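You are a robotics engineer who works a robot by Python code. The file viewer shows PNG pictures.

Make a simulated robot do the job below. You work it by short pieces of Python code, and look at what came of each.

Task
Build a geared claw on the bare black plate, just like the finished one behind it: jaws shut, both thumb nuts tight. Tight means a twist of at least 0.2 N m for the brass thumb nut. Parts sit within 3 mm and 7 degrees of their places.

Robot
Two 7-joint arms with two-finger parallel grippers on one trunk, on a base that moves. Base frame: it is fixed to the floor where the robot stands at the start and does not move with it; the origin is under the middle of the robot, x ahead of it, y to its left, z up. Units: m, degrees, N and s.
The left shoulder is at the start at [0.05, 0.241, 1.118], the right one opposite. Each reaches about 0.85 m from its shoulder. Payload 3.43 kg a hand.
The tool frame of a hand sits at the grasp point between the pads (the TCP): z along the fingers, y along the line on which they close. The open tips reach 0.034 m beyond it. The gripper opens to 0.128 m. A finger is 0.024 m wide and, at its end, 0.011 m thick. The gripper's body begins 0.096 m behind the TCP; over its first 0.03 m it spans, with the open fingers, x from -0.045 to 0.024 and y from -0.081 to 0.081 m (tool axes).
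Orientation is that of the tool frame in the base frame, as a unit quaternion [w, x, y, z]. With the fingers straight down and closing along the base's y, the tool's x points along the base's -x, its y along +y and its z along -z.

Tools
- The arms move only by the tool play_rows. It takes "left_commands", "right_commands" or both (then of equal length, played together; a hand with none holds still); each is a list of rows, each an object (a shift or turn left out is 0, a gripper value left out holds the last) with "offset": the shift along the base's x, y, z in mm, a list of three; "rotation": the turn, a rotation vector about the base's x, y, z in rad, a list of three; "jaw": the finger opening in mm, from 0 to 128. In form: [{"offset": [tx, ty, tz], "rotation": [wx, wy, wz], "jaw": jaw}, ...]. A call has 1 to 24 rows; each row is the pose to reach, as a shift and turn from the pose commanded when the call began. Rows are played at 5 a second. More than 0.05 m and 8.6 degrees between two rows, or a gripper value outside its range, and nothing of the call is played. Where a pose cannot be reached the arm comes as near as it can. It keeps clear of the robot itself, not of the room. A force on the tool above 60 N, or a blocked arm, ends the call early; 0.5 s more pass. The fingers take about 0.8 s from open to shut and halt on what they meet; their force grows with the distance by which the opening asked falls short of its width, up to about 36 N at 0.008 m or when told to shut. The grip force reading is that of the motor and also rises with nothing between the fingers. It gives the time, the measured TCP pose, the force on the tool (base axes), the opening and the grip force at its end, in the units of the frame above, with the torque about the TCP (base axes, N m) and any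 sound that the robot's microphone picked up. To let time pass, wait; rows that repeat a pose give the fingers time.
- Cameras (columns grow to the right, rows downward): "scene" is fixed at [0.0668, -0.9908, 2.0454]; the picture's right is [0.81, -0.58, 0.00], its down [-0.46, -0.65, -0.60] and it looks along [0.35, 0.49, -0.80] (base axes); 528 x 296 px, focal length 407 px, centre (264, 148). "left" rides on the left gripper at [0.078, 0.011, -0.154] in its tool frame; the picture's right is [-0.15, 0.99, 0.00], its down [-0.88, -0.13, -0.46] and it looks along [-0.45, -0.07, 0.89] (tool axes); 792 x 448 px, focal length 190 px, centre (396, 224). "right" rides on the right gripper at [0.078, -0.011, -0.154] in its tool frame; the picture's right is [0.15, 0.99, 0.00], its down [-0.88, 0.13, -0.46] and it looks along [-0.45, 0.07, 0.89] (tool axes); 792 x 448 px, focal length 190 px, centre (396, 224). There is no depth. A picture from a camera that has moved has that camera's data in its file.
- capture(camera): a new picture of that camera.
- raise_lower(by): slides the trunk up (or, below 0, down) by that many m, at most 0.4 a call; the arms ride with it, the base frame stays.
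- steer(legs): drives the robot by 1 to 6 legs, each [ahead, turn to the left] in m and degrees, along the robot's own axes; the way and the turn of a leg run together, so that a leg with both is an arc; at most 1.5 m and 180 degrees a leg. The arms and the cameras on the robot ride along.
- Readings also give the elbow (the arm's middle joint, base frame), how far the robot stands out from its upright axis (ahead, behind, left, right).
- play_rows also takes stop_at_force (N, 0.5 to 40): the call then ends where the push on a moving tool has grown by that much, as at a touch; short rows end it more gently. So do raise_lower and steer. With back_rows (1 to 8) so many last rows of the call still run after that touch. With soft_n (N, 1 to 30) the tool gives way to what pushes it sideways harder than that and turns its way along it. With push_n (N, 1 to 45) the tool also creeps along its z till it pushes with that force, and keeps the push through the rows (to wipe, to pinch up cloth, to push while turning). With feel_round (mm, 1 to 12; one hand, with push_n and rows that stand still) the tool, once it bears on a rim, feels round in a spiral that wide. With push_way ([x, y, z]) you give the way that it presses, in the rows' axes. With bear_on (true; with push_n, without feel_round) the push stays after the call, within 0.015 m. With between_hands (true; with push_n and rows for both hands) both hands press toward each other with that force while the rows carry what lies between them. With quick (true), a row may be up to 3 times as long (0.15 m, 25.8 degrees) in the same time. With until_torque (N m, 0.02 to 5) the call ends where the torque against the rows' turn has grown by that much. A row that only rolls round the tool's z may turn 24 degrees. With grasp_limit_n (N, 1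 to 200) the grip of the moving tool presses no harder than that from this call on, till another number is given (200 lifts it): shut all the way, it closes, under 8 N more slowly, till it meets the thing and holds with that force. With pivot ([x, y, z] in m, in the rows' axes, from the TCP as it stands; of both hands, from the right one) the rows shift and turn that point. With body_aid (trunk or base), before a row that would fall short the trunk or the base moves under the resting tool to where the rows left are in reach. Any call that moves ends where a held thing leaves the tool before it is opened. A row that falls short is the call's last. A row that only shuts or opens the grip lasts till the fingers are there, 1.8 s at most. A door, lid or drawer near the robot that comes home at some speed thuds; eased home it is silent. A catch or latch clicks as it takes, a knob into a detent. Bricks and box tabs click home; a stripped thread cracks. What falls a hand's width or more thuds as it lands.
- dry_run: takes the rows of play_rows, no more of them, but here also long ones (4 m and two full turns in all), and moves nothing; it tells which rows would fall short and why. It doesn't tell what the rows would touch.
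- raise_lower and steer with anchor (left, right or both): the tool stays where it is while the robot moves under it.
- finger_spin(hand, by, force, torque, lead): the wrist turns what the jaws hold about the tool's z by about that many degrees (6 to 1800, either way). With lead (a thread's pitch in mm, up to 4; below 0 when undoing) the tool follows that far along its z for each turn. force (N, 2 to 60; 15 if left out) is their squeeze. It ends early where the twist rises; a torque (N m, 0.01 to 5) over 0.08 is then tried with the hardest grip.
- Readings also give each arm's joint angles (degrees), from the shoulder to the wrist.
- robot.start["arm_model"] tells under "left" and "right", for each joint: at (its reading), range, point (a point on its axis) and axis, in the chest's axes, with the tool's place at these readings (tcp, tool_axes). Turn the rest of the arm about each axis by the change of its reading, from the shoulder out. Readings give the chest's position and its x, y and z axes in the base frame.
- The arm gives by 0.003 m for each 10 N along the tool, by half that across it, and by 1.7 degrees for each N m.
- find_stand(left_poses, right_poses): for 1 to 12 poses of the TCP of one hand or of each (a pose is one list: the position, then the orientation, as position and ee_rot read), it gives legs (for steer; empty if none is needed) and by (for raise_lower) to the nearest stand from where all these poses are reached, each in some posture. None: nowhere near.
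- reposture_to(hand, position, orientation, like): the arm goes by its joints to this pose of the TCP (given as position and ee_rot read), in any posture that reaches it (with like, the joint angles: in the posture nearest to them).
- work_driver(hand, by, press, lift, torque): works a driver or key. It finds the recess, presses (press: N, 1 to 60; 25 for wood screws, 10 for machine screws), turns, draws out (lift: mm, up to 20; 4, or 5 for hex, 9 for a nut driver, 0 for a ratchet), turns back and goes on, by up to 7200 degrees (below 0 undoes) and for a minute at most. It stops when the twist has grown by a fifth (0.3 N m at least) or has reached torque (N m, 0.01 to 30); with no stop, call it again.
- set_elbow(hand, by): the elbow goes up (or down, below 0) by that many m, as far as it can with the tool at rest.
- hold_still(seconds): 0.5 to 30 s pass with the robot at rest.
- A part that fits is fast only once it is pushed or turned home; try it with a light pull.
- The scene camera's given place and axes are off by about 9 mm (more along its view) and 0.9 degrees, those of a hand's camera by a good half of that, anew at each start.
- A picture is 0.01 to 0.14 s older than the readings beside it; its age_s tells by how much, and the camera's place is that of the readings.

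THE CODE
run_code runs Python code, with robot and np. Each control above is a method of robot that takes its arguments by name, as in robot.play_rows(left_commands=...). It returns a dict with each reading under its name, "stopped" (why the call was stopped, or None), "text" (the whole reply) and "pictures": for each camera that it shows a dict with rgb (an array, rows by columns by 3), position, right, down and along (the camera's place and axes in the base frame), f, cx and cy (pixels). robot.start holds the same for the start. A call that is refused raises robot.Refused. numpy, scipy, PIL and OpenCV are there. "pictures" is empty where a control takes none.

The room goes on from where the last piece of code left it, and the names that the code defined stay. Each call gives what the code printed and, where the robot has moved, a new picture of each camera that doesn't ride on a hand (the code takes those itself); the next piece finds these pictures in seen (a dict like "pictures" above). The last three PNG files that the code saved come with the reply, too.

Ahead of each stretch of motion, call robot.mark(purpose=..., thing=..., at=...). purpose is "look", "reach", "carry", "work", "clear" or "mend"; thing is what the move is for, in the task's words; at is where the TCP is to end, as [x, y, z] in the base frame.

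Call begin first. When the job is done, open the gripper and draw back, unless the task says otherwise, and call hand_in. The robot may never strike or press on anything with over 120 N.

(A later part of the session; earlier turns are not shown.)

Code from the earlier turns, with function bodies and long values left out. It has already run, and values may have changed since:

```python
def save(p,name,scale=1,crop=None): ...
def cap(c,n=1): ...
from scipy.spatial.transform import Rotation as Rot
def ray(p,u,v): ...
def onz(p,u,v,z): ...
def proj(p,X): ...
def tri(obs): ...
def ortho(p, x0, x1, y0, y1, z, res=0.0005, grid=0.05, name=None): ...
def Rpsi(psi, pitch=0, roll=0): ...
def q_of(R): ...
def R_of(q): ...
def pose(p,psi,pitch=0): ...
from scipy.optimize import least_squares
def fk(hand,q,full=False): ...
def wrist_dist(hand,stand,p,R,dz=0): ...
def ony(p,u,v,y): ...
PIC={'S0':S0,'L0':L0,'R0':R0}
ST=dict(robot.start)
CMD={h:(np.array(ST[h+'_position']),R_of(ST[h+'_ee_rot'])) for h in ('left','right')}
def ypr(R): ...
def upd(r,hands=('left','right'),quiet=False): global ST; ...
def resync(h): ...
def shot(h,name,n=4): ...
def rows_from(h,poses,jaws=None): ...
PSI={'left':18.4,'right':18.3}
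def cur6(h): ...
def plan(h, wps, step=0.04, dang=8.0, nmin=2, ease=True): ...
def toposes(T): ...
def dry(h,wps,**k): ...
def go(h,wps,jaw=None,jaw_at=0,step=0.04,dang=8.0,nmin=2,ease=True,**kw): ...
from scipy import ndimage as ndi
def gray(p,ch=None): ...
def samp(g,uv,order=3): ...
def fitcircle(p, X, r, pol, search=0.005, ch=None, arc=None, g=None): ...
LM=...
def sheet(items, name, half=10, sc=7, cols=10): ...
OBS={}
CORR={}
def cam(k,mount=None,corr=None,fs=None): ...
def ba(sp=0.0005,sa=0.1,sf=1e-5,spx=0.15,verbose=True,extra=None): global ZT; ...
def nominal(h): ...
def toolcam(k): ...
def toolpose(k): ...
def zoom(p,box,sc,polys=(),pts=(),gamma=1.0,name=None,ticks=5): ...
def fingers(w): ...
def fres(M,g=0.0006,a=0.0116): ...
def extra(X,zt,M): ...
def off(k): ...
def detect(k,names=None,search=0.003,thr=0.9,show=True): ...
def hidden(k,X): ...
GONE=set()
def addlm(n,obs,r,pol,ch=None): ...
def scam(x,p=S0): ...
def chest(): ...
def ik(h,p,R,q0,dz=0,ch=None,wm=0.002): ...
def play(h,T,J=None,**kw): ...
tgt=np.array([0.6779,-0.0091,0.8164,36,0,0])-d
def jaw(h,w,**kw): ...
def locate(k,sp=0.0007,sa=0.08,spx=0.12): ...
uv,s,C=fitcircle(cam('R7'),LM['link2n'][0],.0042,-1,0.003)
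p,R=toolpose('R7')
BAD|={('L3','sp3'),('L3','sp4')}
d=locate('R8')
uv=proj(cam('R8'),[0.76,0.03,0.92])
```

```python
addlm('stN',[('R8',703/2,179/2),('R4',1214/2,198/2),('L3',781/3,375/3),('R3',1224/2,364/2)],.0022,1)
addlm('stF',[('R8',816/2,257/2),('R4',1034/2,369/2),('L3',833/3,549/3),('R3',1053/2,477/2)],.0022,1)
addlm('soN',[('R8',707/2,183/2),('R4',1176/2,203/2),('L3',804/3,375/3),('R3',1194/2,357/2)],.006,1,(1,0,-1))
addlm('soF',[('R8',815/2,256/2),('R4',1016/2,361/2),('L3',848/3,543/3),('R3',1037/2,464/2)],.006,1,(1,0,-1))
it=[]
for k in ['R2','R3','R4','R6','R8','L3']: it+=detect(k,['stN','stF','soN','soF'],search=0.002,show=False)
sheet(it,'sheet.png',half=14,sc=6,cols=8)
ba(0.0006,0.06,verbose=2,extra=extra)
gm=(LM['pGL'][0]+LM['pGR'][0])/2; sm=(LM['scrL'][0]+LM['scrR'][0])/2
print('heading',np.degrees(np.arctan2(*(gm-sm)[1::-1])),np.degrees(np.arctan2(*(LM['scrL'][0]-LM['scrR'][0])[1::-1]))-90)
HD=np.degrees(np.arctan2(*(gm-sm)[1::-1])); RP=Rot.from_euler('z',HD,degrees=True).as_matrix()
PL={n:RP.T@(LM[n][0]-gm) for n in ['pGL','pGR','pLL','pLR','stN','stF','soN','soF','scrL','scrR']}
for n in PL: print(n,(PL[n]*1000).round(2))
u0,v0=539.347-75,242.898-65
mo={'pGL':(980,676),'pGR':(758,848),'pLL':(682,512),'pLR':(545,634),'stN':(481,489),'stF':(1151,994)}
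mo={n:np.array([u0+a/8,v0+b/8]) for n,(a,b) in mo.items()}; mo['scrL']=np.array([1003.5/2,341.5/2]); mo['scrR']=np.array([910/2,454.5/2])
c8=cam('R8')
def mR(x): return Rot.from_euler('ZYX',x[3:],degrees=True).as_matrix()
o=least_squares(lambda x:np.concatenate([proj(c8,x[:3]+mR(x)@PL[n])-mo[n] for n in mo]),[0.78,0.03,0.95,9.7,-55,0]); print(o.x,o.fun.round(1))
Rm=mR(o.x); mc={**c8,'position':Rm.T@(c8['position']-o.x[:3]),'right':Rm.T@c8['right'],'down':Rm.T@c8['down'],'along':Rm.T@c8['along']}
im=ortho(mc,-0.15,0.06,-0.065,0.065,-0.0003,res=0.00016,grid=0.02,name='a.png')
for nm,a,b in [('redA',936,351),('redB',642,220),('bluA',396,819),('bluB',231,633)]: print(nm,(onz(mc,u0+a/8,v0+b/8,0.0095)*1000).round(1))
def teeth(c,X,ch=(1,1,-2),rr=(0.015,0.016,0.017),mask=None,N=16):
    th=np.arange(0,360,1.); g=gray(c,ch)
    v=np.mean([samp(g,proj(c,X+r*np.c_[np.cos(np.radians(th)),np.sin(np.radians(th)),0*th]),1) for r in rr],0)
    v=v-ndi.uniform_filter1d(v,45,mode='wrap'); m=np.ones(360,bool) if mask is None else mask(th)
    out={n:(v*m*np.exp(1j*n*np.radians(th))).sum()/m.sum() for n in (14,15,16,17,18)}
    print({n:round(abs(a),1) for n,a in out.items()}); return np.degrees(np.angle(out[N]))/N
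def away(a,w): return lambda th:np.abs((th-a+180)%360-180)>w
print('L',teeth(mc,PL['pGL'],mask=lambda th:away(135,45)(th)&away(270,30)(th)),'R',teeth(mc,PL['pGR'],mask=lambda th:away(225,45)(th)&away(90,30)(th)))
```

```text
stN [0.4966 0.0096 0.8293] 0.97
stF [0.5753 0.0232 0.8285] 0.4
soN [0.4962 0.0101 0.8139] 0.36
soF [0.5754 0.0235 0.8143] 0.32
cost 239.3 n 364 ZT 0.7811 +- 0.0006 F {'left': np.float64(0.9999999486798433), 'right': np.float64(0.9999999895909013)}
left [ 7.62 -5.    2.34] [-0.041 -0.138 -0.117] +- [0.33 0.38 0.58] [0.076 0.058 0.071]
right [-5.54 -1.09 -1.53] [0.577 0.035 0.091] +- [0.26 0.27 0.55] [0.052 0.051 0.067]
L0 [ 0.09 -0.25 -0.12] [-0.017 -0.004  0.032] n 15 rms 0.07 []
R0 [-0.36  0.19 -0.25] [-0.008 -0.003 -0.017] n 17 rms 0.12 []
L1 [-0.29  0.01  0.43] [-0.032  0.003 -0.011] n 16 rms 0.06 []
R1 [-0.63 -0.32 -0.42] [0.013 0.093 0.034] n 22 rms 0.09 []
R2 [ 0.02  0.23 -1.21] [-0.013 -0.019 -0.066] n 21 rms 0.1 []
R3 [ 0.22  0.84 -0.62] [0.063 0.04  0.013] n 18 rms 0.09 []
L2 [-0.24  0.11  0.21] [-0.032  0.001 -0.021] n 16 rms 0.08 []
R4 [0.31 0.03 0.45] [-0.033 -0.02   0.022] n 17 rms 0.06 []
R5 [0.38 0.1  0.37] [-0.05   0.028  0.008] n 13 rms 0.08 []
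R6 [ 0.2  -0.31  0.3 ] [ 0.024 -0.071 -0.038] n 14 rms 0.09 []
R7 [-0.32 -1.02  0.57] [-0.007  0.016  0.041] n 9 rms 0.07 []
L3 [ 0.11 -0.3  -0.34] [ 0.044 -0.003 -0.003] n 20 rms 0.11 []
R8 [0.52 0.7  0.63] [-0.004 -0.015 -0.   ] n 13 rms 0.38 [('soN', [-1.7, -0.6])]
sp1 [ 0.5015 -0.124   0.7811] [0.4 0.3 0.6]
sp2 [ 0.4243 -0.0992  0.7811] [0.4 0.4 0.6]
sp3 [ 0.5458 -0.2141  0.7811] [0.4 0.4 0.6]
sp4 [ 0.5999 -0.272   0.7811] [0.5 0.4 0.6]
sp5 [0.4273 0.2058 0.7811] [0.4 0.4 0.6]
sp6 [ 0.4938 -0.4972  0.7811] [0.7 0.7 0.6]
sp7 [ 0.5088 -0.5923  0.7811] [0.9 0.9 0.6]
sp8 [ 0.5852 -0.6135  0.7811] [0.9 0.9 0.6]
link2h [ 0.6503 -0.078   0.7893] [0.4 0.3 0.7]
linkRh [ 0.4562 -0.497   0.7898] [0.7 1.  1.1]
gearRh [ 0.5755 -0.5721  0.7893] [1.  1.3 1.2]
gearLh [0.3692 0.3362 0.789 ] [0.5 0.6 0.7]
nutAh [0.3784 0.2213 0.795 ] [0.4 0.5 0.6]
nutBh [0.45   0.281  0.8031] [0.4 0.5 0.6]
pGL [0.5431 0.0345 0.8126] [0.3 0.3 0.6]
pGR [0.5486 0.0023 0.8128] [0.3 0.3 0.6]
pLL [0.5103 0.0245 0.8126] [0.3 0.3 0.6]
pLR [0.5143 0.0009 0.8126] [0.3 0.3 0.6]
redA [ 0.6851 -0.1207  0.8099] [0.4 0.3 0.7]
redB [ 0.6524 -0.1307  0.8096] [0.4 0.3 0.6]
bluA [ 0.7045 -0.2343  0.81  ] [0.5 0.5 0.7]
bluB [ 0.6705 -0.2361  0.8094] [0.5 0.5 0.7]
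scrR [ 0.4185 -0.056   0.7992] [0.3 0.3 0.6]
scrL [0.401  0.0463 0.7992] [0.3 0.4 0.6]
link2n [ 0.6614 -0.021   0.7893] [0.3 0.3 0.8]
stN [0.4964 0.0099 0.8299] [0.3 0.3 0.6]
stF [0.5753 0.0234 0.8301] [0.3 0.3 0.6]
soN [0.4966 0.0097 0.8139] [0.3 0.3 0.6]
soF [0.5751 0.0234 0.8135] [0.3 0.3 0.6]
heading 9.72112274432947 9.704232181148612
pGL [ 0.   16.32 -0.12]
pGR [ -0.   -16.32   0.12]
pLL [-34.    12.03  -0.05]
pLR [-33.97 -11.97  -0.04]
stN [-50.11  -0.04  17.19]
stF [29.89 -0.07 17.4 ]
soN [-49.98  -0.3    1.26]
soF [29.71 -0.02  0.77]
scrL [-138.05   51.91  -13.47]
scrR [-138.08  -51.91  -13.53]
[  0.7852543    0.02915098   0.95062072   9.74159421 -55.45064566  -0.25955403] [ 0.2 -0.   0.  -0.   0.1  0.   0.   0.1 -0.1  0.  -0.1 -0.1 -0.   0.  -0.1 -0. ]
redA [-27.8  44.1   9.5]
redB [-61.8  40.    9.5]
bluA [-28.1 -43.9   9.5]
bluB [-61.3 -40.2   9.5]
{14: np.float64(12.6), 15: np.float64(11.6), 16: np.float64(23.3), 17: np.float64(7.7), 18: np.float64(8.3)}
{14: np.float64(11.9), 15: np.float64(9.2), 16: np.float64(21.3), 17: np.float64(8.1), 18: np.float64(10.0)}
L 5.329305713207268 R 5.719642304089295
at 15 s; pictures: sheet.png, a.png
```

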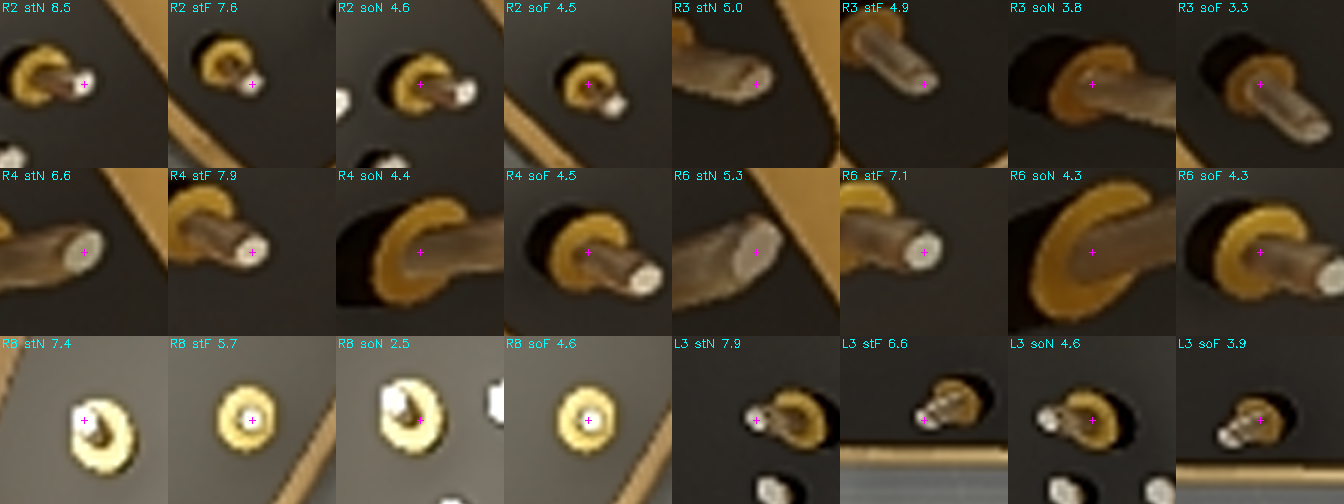

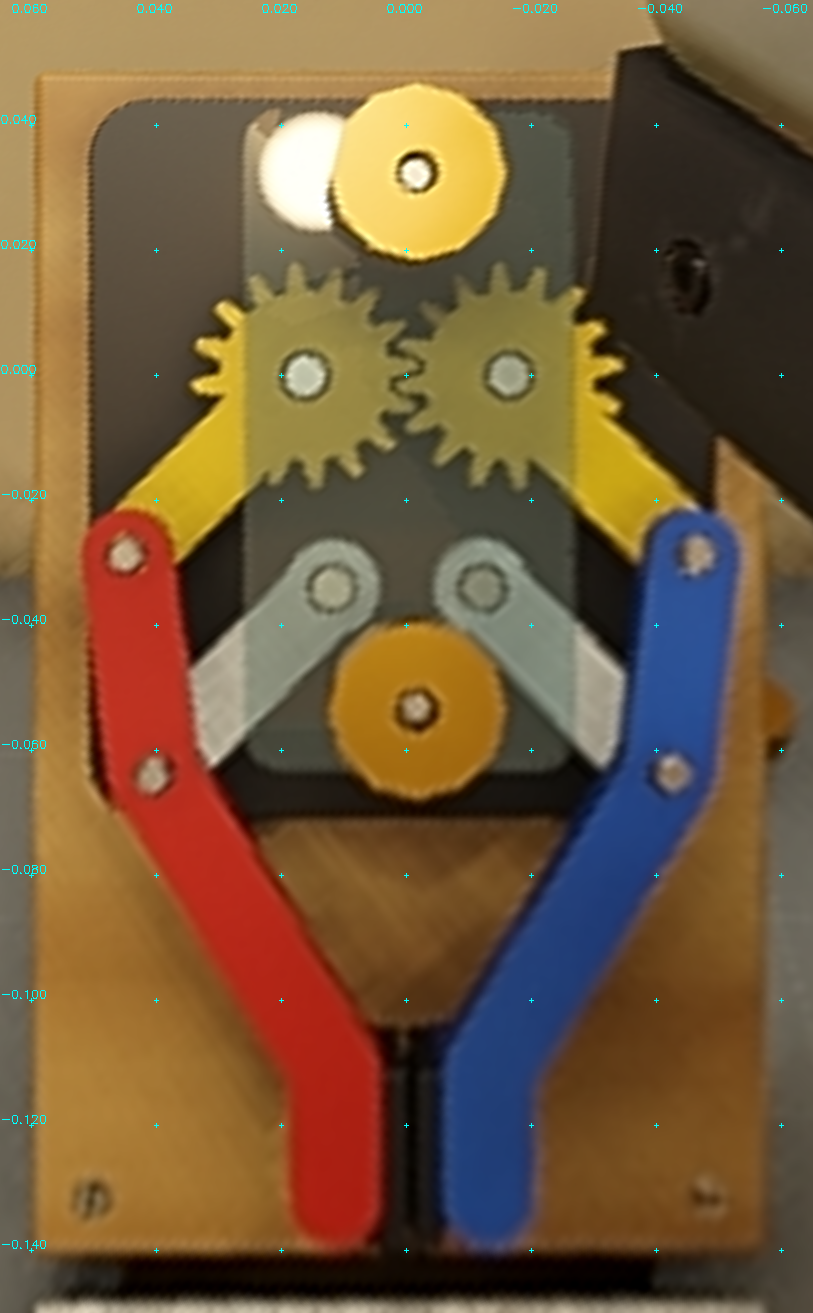

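```python
for n in ['soN','soF']:
    GONE.add(n)
    for k in list(PIC): OBS.pop((k,n),None)
def held(k,X,r=.0042,pol=-1,ch=None,search=0.002):
    uv,s,C=fitcircle(toolcam(k),X,r,pol,search,ch=ch); return C
H=held('R8',[.0196,0,.0287]); print(H*1000, held('R7',[.0196,0,.0287])*1000)
def tcp_for(Xw,H,psi): return np.r_[np.array(Xw)-Rpsi(psi)@H,psi,0,0]
d=off('R8')
tgt=tcp_for(LM['pLR'][0]+[0,0,.0082+.0035],H,HD-110)-d; print(tgt)
go('right',[[0.513,-0.02,0.92,-100],tgt],step=0.03)
shot('right','R9'); BAD.add(('R9','pLR')); detect('R9'); d=locate('R9'); save(PIC['R9'],'r.png',2)
def err(k,H,pin,depth=.0082):
    p,R=toolpose(k); e=(p+R@(H+[0,0,depth])-pin); print('hole bottom - pin top (mm)',(e*1000).round(2)); return e
H=held('R9',H); print(H*1000); e=err('R9',H,LM['pLR'][0])
im=zoom(cam('R9'),(350,140,460,250),9,gamma=.7,name='a.png')
```

```text
[19.7585609   0.14010801 28.7       ] [19.72483401  0.08007345 28.7       ]
R8 vision tcp [ 0.6198 -0.0453  0.9453] [-57.81   0.17   0.08] vis-cmd mm [-0.16 -0.31  0.27] deg [0.19 0.17 0.08] vis-read [1.04 0.69 1.07]
[   0.51084301   -0.0182064     0.85277336 -100.46411744   -0.16923236   -0.0822233 ]
t 16.6 stopped None ["right joints allow a turn about the tool's z of: [160.0, -190.0]"] chest [0.1437, 0.0243, 1.0273]
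  right [0.5111, -0.0176, 0.8531] [-100.23   -0.28   -0.51] F [-0.8, 0.0, -0.2] T [-0.01, -0.02, -0.01] w 0.0116 gf 35.8 q [-44.6, 142.4, 53.5, 127.6, -63.3, 66.4, 11.2]
   cmd [   0.5108   -0.0182    0.8528 -100.4641   -0.1692   -0.0822] read-cmd mm [0.26 0.61 0.33]
R9 corr [ 0.73  0.79 -0.08] [-0.014 -0.244  0.004] n 10 med 0.07 [('stN', [-3.1, 2.3])]
R9 vision tcp [ 0.5112 -0.0177  0.8547] [-100.13   -0.07   -0.25] vis-cmd mm [0.38 0.51 1.93] deg [ 0.34  0.1  -0.16] vis-read [ 0.12 -0.1   1.61]
[19.69712873  0.15601401 28.7       ]
hole bottom - pin top (mm) [0.34 0.84 5.18]
at 17 s; pictures: scene, sheet.png, r.png, a.png
```

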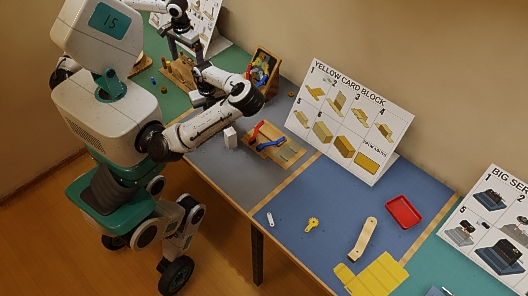

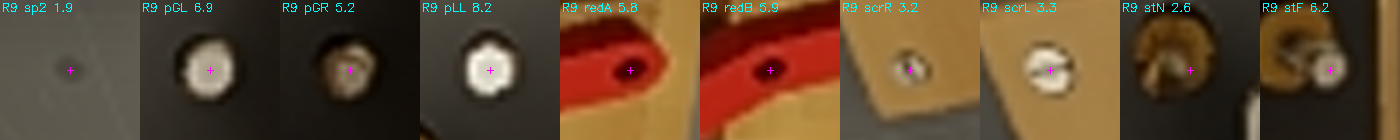

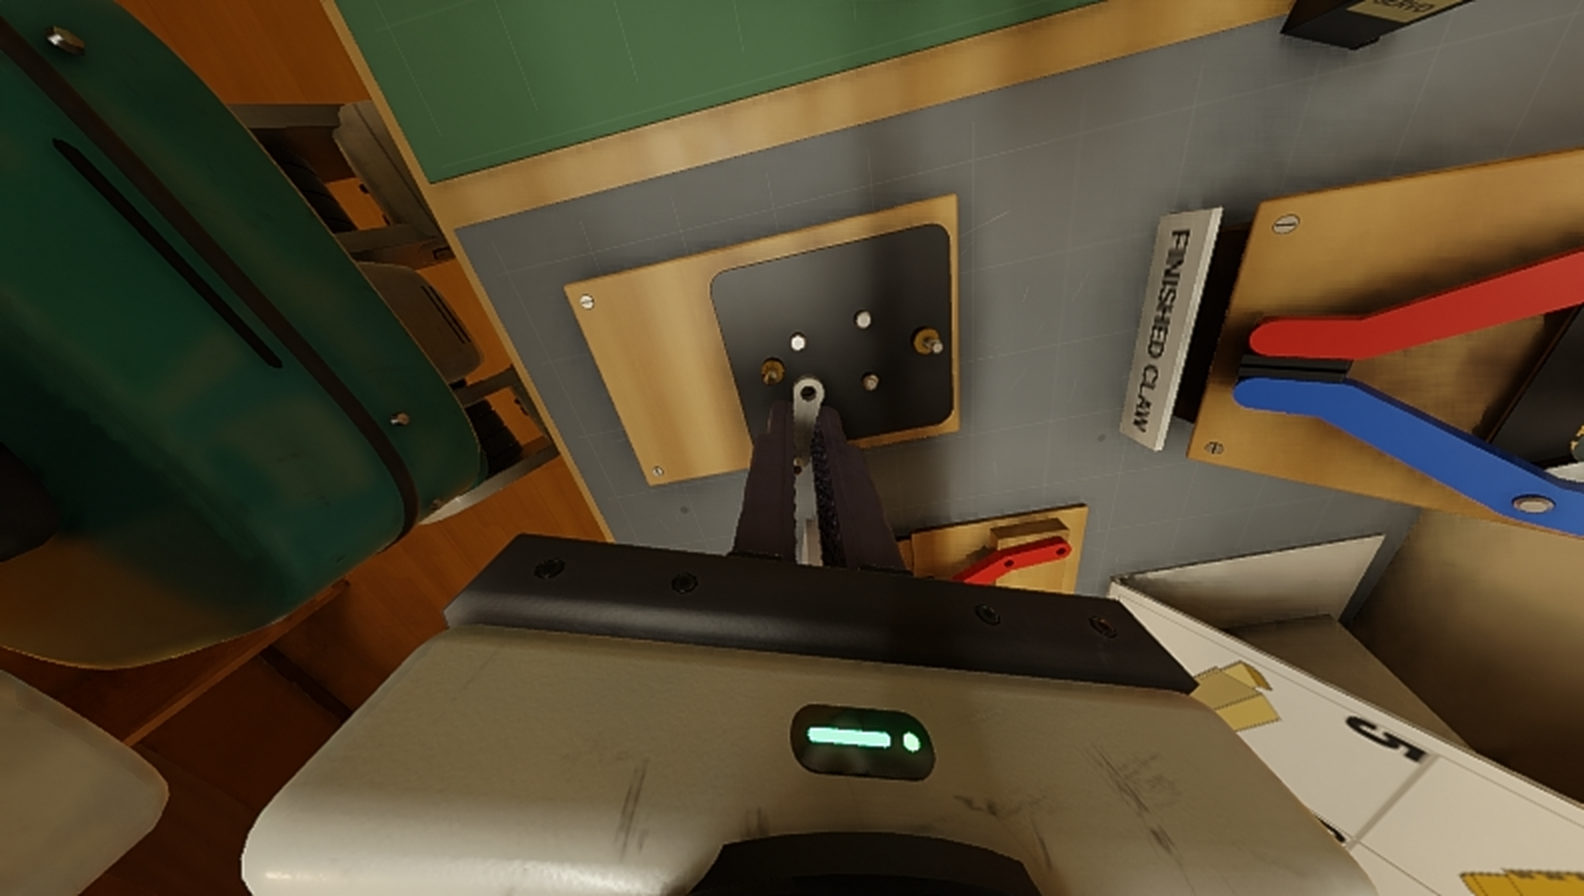

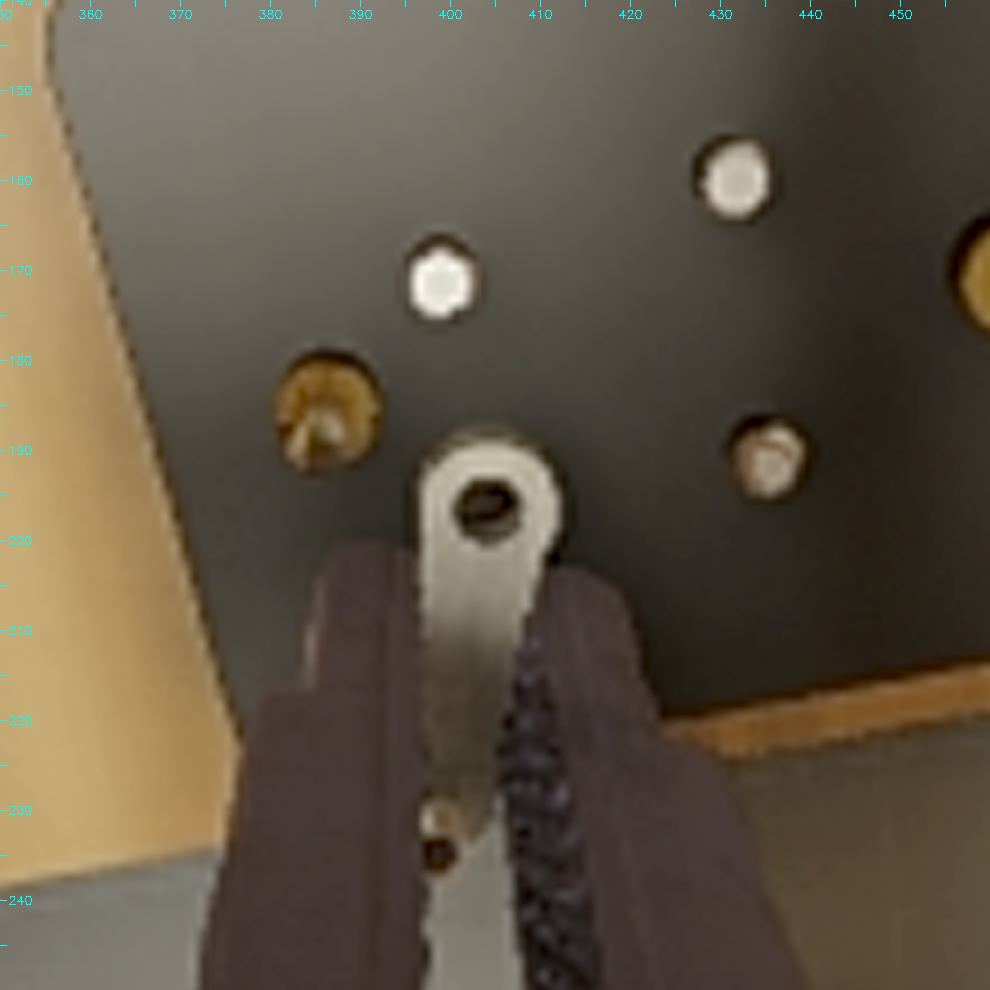

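```python
ba(0.0006,0.08,verbose=0,extra=extra)
def Hz(k,ztop):
    p,R=toolpose(k); return p[2]-ztop
hz=Hz('R7',LM['link2n'][0][2]); H=held('R8',[.0196,0,hz]); print(H*1000); d=off('R9'); e=err('R9',H,LM['pLR'][0])
def insert(h,e,depth,f=3,step=0.002,dpsi=0,**kw):
    c=cur6(h); c[:2]-=e[:2]; c[3]+=dpsi; tot=e[2]+depth; n=int(np.ceil(tot/step))
    T=[c-[0,0,tot*(i+1)/n,0,0,0] for i in range(n)]
    return play(h,T,stop_at_force=f,**kw)
insert('right',e,0.0092)
shot('right','R10'); BAD.add(('R10','pLR')); detect('R10'); d=locate('R10'); H2=held('R10',H,r=.008,pol=1); print(H2*1000); e=err('R10',H,LM['pLR'][0])
im=zoom(cam('R10'),(350,140,460,250),9,gamma=.7,name='a.png')
```

```text
cost 179.3 n 364 ZT 0.7815 +- 0.0006 F {'left': np.float64(0.9999999399146197), 'right': np.float64(0.9999999561183963)}
left [ 7.57 -4.7   2.15] [ 0.036 -0.129 -0.111] +- [0.33 0.36 0.56] [0.074 0.062 0.076]
right [-5.62 -1.08 -1.8 ] [0.6   0.075 0.119] +- [0.23 0.26 0.5 ] [0.052 0.047 0.069]
[20.10710454  0.13906195 27.97714298]
R9 vision tcp [ 0.5109 -0.018   0.8548] [-100.13   -0.07   -0.35] vis-cmd mm [0.02 0.21 1.99] deg [ 0.34  0.1  -0.27] vis-read [-0.24 -0.4   1.66]
hole bottom - pin top (mm) [0.32 1.05 5.64]
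t 18.1 stopped stopped in row 5 (right hand): the force on the tool changed by as much as was asked; the commanded pose now lies on the row's line, as far along as the tool got ["right joints allow a turn about the tool's z of: [160.0, -190.0]", "stopped in row 5 (right hand): the force on the tool changed by as much as was asked; the commanded pose now lies on the row's line, as far along as the tool got"] chest [0.1435, 0.0243, 1.0273]
  right [0.5109, -0.0197, 0.8483] [-100.46   -0.06   -0.25] F [0.2, 0.8, 0.2] T [0.05, 0.05, 0.01] w 0.0116 gf 36.0 q [-44.8, 142.5, 52.6, 128.1, -64.3, 65.5, 11.9]
   RESYNC
R10 corr [ 0.25  1.37 -0.56] [ 0.03  -0.099  0.025] n 10 med 0.06 []
R10 vision tcp [ 0.5106 -0.0197  0.849 ] [-100.37    0.06   -0.25] vis-cmd mm [-0.28 -0.04  0.68] deg [ 0.09  0.12 -0.  ] vis-read [-0.28 -0.04  0.68]
[19.80173688  0.22873557 27.97714298]
hole bottom - pin top (mm) [ 0.22 -0.81 -0.19]
at 18 s; pictures: scene, sheet.png, a.png
```

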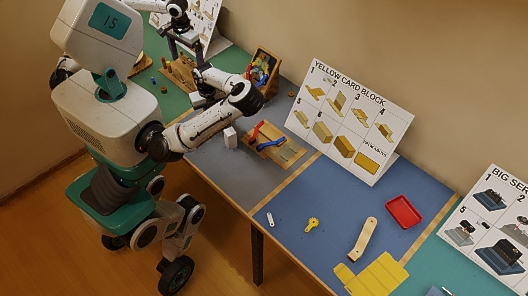

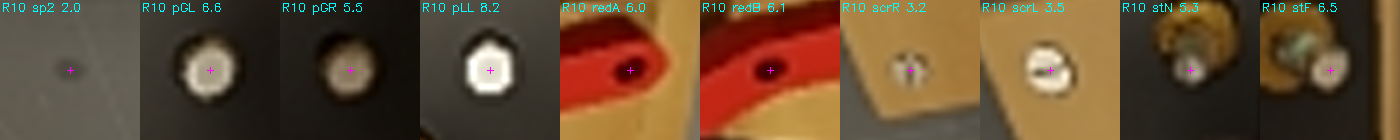

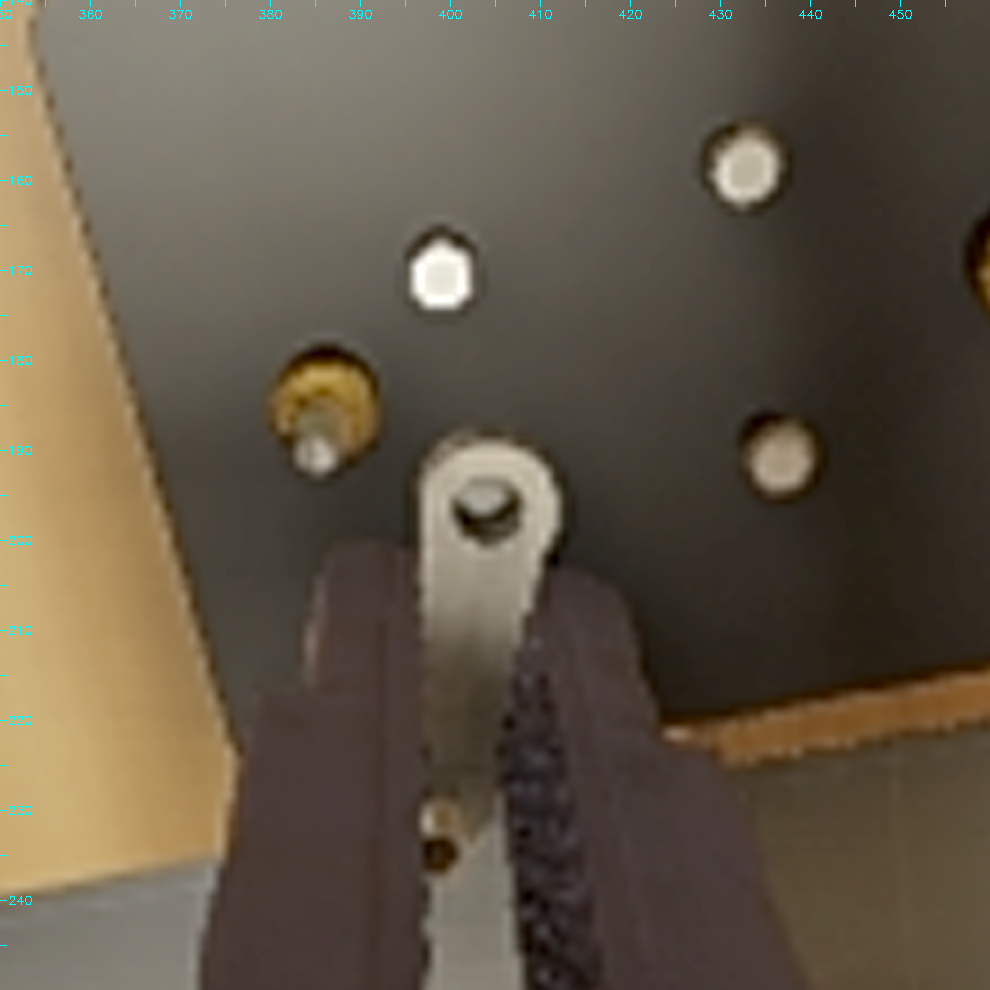

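```python
def rel(h,offs,J=None,**kw):
    # offsets in mm (and degrees of yaw) from the commanded pose
    c=cur6(h); T=[c+np.r_[np.array(o[:3])/1000,(list(o[3:])+[0,0,0])[:3]] for o in offs]
    return play(h,T,J,**kw)
rel('right',[[-.2,.7,0]]+[[-.2,.7,-z] for z in (1,2.5,4.5,6.5,8,9.5)],stop_at_force=4)
shot('right','R11'); BAD.add(('R11','pLR')); detect('R11'); d=locate('R11'); H2=held('R11',H,r=.008,pol=1); print(H2*1000); e=err('R11',H,LM['pLR'][0])
im=zoom(cam('R11'),(350,140,460,250),9,gamma=.7,name='a.png')
```

```text
t 20.2 stopped stopped in row 7 (right hand): the force on the tool changed by as much as was asked; the commanded pose now lies on the row's line, as far along as the tool got ["right joints allow a turn about the tool's z of: [160.0, -190.0]", "stopped in row 7 (right hand): the force on the tool changed by as much as was asked; the commanded pose now lies on the row's line, as far along as the tool got"] chest [0.1436, 0.0243, 1.0273]
  right [0.51, -0.019, 0.8398] [-100.55    0.01   -0.16] F [0.6, -0.1, 0.4] T [0.01, 0.01, -0.02] w 0.0116 gf 35.5 q [-45.5, 143.2, 51.9, 128.4, -65.4, 64.2, 12.8]
   RESYNC
R11 corr [-0.31  0.56  0.83] [-0.051 -0.049 -0.101] n 9 med 0.05 []
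R11 vision tcp [ 0.5099 -0.0188  0.8413] [-100.44    0.06   -0.17] vis-cmd mm [-0.12  0.2   1.48] deg [ 0.11  0.05 -0.01] vis-read [-0.12  0.2   1.48]
[19.81196418  0.25944865 27.97714298]
hole bottom - pin top (mm) [-0.45  0.12 -7.89]
at 20 s; pictures: scene, sheet.png, a.png
```

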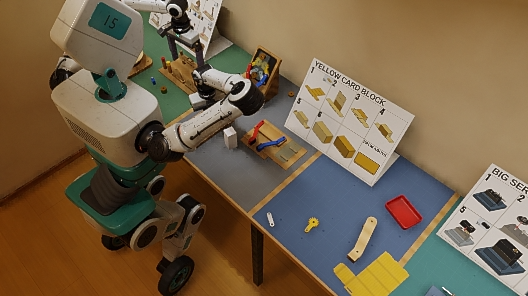

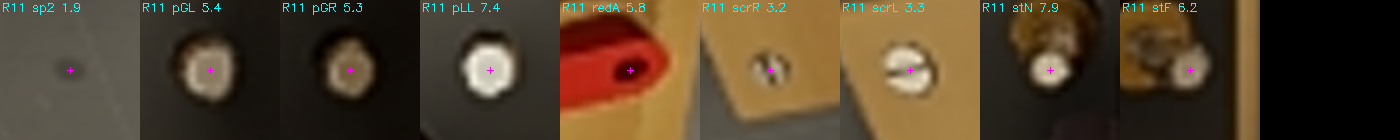

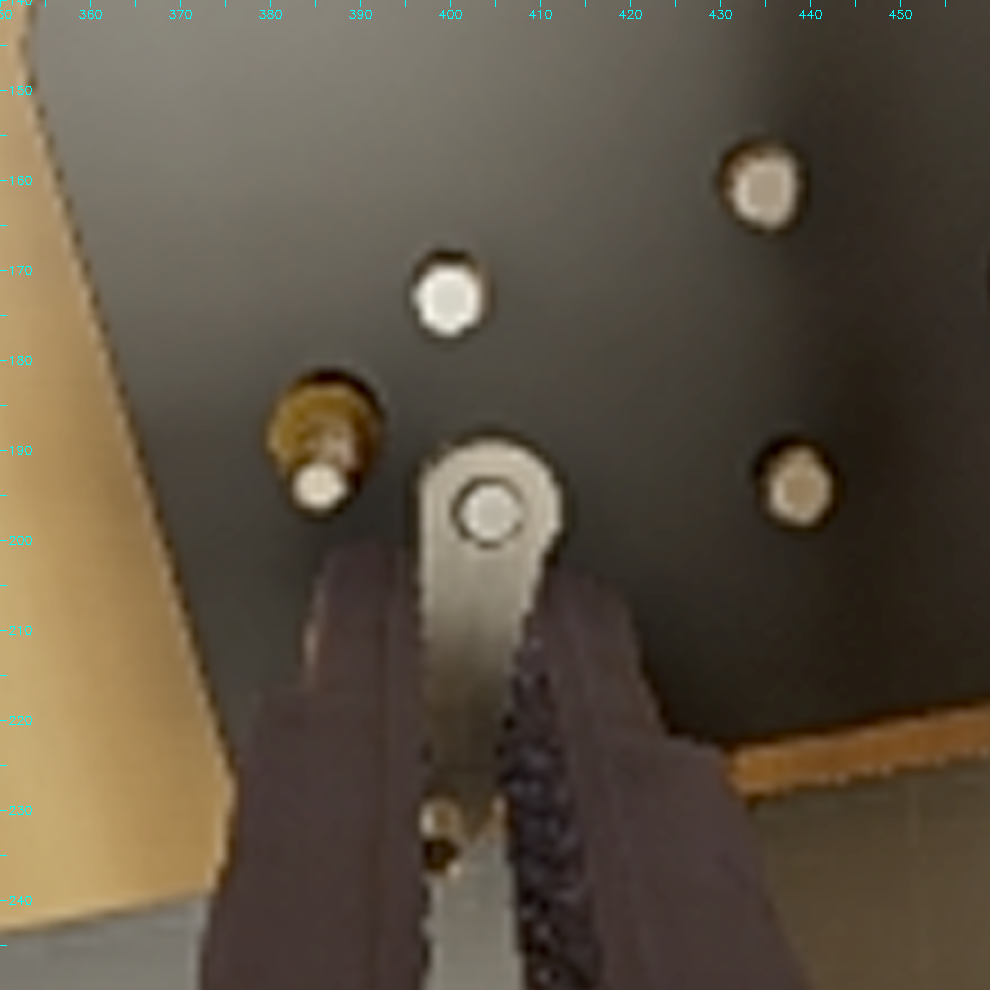

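```python
robot.mark(purpose='clear',thing='white link',at=[0.505,-0.07,0.96])
jaw('right',22)
c=cur6('right')
go('right',[[c[0],c[1],0.94,c[3]],[0.505,-0.07,0.96,-112]],step=0.035)
shot('right','R12'); detect('R12',show=False); d=locate('R12')
im=ortho(cam('R12'),0.46,0.6,-0.07,0.08,0.813,res=0.0002,grid=0.02,name='a.png')
im=ortho(cam('R1'),0.51,0.61,-0.63,-0.53,LM['gearRh'][0][2],res=0.00015,grid=0.01,name='b.png')
qa=np.array(ST['right_joint angles'])
pe=[0.546,-0.58,0.92]
for q0 in ([100,70,-110],[80,75,-90],[120,70,-130],[60,70,-80]):
    qb=ik('right',pe,Rpsi(-163),np.r_[q0,qa[3:6],0]); print(qb)
qb=ik('right',pe,Rpsi(-163),np.r_[100,70,-110,qa[3:6],0])[0]
cp,cR=chest()
for s in np.linspace(0,1,11):
    t,R=fk('right',qa+(qb-qa)*s); print(round(s,1),(cp+cR@t).round(3),ypr(cR@R).round(0))
```

```text
t 20.9 stopped None ["right joints allow a turn about the tool's z of: [160.0, -190.0]"] chest [0.1437, 0.0243, 1.0273]
  right [0.5099, -0.019, 0.8397] [-100.55    0.01   -0.16] F [0.0, 0.1, 0.2] T [0.0, 0.02, -0.01] w 0.0217 gf 0.1 q [-45.5, 143.2, 51.9, 128.4, -65.4, 64.2, 12.8]
t 22.5 stopped None ["right joints allow a turn about the tool's z of: [170.0, -200.0]"] chest [0.1436, 0.0244, 1.027]
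  right [0.5026, -0.0694, 0.9589] [-111.76    0.03    0.25] F [-0.4, 0.8, 0.5] T [-0.02, -0.01, -0.03] w 0.0217 gf 0.1 q [-31.4, 130.3, 60.5, 125.7, -51.0, 86.0, 14.9]
   cmd [   0.505   -0.07     0.96  -112.      -0.       0.   ] read-cmd mm [-2.4  0.6 -1.1]
R12 corr [0.46 1.61 0.3 ] [0.065 0.012 0.068] n 15 med 0.07 [('pLR', [0.4, 3.0]), ('stN', [-2.5, 3.3])]
R12 vision tcp [ 0.5032 -0.0692  0.9605] [-111.66    0.05    0.22] vis-cmd mm [-1.83  0.77  0.51] deg [0.34 0.05 0.22] vis-read [0.57 0.17 1.61]
(array([ 41., 123., -52.,  79., -65.,  89., -34.]), np.float64(0.0), np.float64(24.2))
(array([ 41., 123., -52.,  79., -65.,  89., -34.]), np.float64(0.0), np.float64(24.2))
(array([ 41., 123., -52.,  79., -65.,  89., -34.]), np.float64(0.0), np.float64(24.2))
(array([ 40., 123., -52.,  79., -65.,  89., -34.]), np.float64(0.0), np.float64(24.1))
0.0 [ 0.503 -0.069  0.96 ] [-112.    0.    0.]
0.1 [ 0.543 -0.098  0.968] [-117.    0.    2.]
0.2 [ 0.578 -0.136  0.977] [-123.   -0.    4.]
0.3 [ 0.607 -0.183  0.985] [-128.   -1.    5.]
0.4 [ 0.627 -0.237  0.992] [-134.   -2.    6.]
0.5 [ 0.638 -0.296  0.996] [-139.   -2.    6.]
0.6 [ 0.639 -0.358  0.994] [-145.   -3.    6.]
0.7 [ 0.629 -0.42   0.986] [-150.   -3.    5.]
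0.8 [ 0.609 -0.479  0.971] [-155.   -2.    4.]
0.9 [ 0.581 -0.533  0.949] [-159.   -2.    2.]
1.0 [ 0.546 -0.579  0.921] [-163.   -0.    0.]
at 22 s; pictures: scene, a.png, b.png
```

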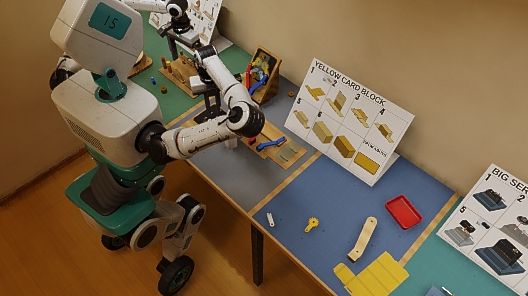

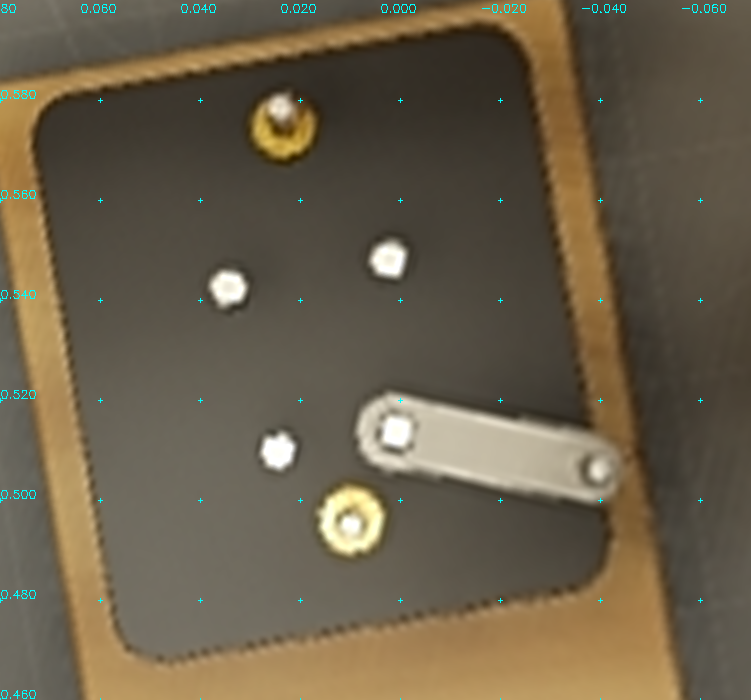

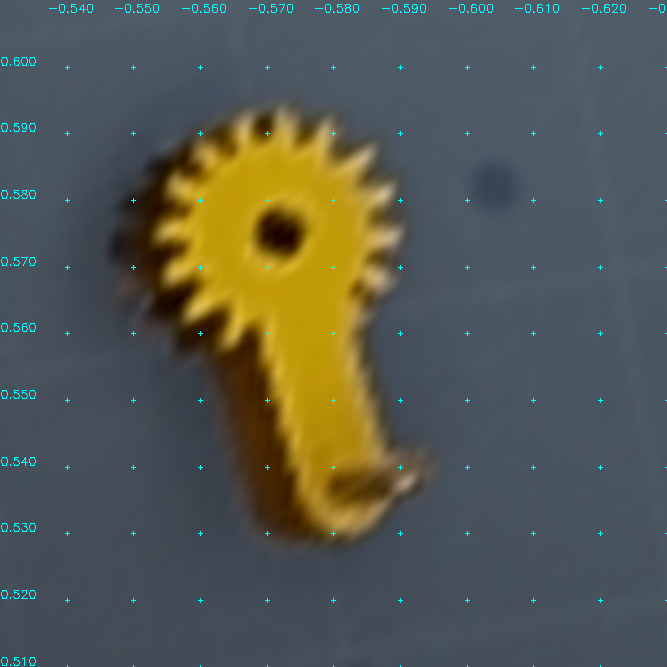

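```python
GONE.add('pLR')
g=LM['gearRh'][0]; a=np.radians(-166); t=g[:2]+0.0305*np.array([np.cos(a),np.sin(a)])
robot.mark(purpose='reach',thing='yellow gear',at=[t[0],t[1],0.817])
go('right',[[0.53,-0.36,0.98,-145],[t[0],t[1],0.95,-166],[t[0],t[1],0.843,-166]],jaw=30,step=0.045)
shot('right','R13'); detect('R13'); ba(0.0006,0.08,verbose=0,extra=extra); d=locate('R13'); save(PIC['R13'],'r.png',2)
im=ortho(cam('R13'),0.51,0.61,-0.63,-0.53,LM['gearRh'][0][2],res=0.000125,grid=0.01,name='b.png'); print(LM['gearRh'])
```

```text
t 26.6 stopped None ["right joints allow a turn about the tool's z of: [260.0, -140.0]"] chest [0.1436, 0.0243, 1.0271]
  right [0.5455, -0.5779, 0.8442] [-165.75    0.01    0.11] F [0.7, -0.1, 0.3] T [-0.01, 0.0, 0.0] w 0.0293 gf 0.0 q [50.9, 119.1, -65.7, 84.1, -70.9, 81.3, -28.3]
   cmd [   0.5455   -0.5793    0.843  -166.       -0.        0.    ] read-cmd mm [0.01 1.41 1.2 ]
cost 217.1 n 442 ZT 0.782 +- 0.0005 F {'left': np.float64(0.9999999283893712), 'right': np.float64(0.9999999386679533)}
left [ 7.37 -4.68  1.98] [ 0.049 -0.109 -0.145] +- [0.31 0.33 0.53] [0.066 0.057 0.061]
right [-5.7  -1.23 -2.2 ] [0.566 0.096 0.088] +- [0.18 0.24 0.43] [0.041 0.035 0.049]
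R13 corr [-0.25 -0.47 -0.06] [ 0.001  0.032 -0.01 ] n 7 med 0.01 []
R13 vision tcp [ 0.544  -0.5768  0.845 ] [-165.76    0.05    0.1 ] vis-cmd mm [-1.51  2.51  2.03] deg [0.24 0.05 0.1 ] vis-read [-1.52  1.1   0.83]
(array([ 0.57540781, -0.57193617,  0.79002652]), 0.0036, -1)
at 27 s; pictures: scene, sheet.png, r.png, b.png
```

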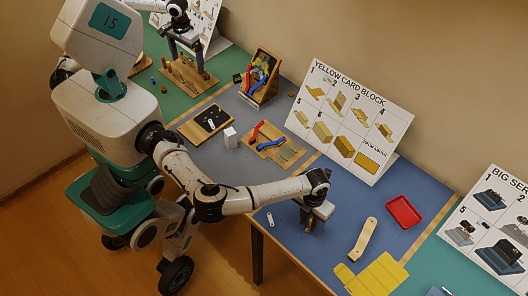

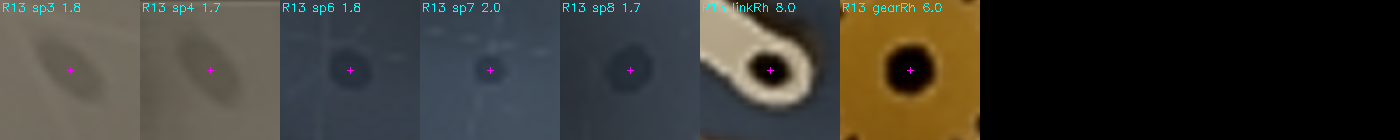

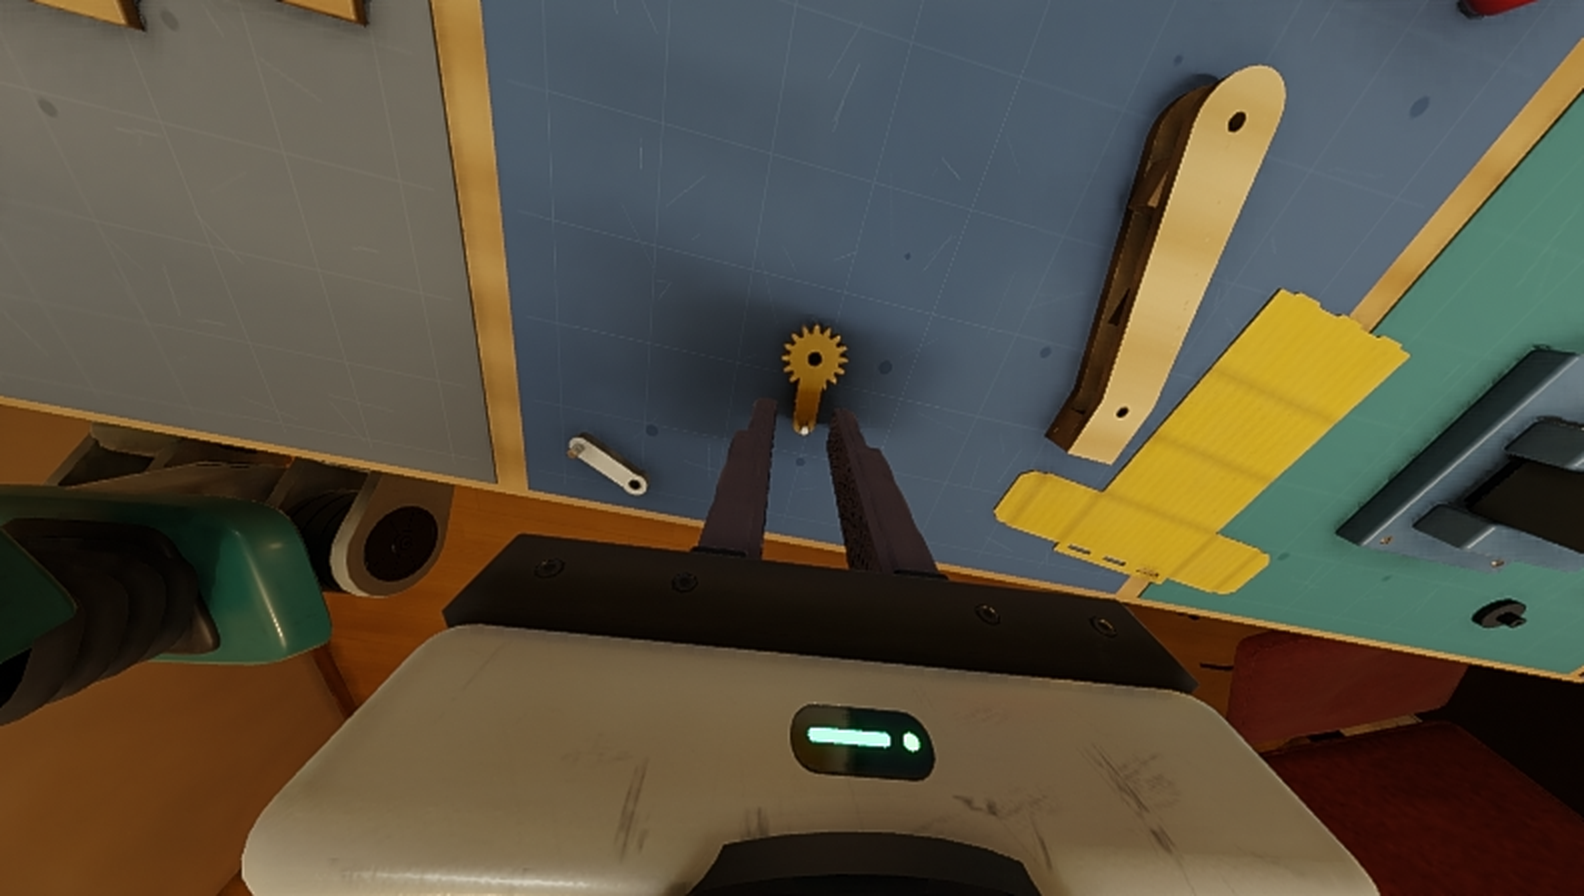

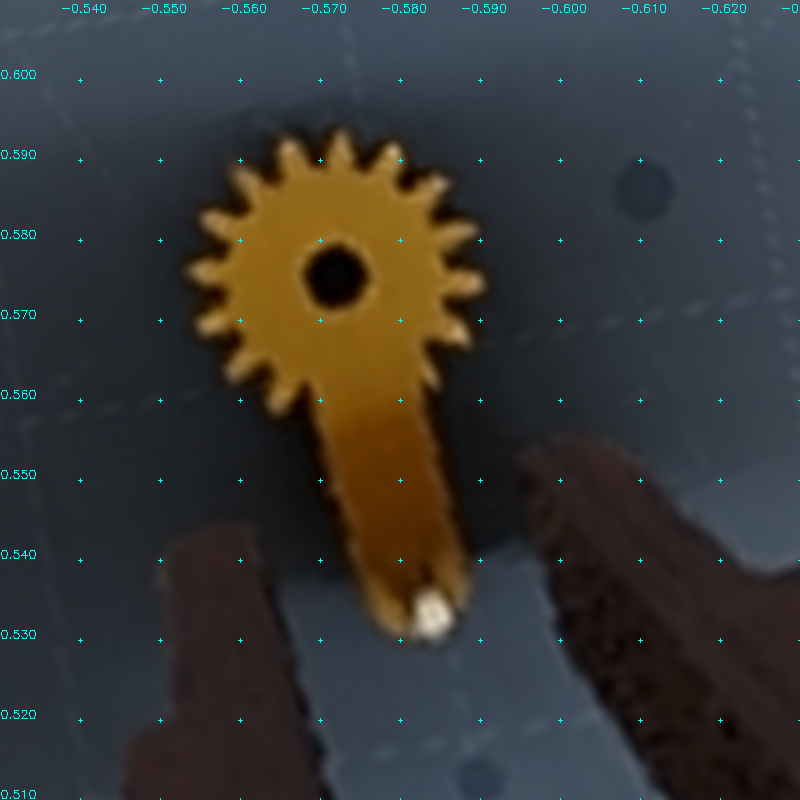

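```python
g=LM['gearRh'][0]; ph=teeth(cam('R13'),g,mask=away(-166,50)); ang=-166+((ph-5.625+166+11.25)%22.5-11.25); print(ph,ang)
a=np.radians(ang); t=g[:2]+0.0308*np.array([np.cos(a),np.sin(a)])
tgt=np.r_[t,0.818,ang,0,0]-d*[.8,.8,.8,1,1,1]
go('right',[tgt],step=0.005,stop_at_force=4)
shot('right','R14'); detect('R14',show=False); d=locate('R14'); p,R=toolpose('R14'); print((R.T@(g-p))*1000)
if abs((R.T@(g-p))[1])<0.002 and ('R14','gearRh') in OBS and (R.T@(g-p))[0]>0.0293:
    jaw('right',0); GONE.add('gearRh')
    shot('right','R15'); detect('R15'); d=locate('R15')
    H=held('R15',[.0308,0,Hz('R15',g[2])]); print(H*1000)
    im=zoom(toolcam('R15'),(360,150,450,250),10,gamma=.7,name='a.png',pts=[H])
```

```text
{14: np.float64(5.8), 15: np.float64(6.8), 16: np.float64(23.9), 17: np.float64(9.3), 18: np.float64(5.5)}
-2.266664760013609 -165.3916647600136
t 28.3 stopped None ["right joints allow a turn about the tool's z of: [270.0, -140.0]"] chest [0.1437, 0.0243, 1.0271]
  right [0.5463, -0.5809, 0.8174] [-165.75    0.01    0.11] F [0.2, 0.0, 0.8] T [-0.01, -0.03, 0.06] w 0.0293 gf 0.2 q [50.9, 117.7, -69.6, 83.7, -71.0, 77.3, -28.7]
   cmd [   0.5468   -0.5817    0.8164 -165.6301   -0.0526   -0.1011] read-cmd mm [-0.51  0.81  1.02]
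R14 corr [-0.22  0.86  1.1 ] [ 0.058  0.055 -0.039] n 5 med 0.04 []
R14 vision tcp [ 0.5459 -0.5798  0.819 ] [-165.71   -0.      0.1 ] vis-cmd mm [-0.94  1.92  2.64] deg [-0.08  0.05  0.2 ] vis-read [-0.43  1.11  1.62]
[30.565502   -0.36579179 28.98992001]
t 29.3 stopped None ["right joints allow a turn about the tool's z of: [270.0, -140.0]"] chest [0.1437, 0.0243, 1.0271]
  right [0.5463, -0.5809, 0.8173] [-165.3     0.01    0.11] F [0.4, -0.7, 0.5] T [-0.01, -0.01, -0.02] w 0.0114 gf 36.3 q [50.9, 117.7, -69.6, 83.8, -71.0, 77.3, -29.2]
R15 corr [-0.53  1.59  0.77] [ 0.086  0.059 -0.017] n 3 med 0.02 []
R15 vision tcp [ 0.5459 -0.5798  0.8187] [-165.24    0.1     0.11] vis-cmd mm [-0.95  1.94  2.34] deg [0.39 0.16 0.21] vis-read [-0.44  1.13  1.42]
[30.57425232  0.16406708 28.69317748]
at 29 s; pictures: scene, sheet.png, a.png
```

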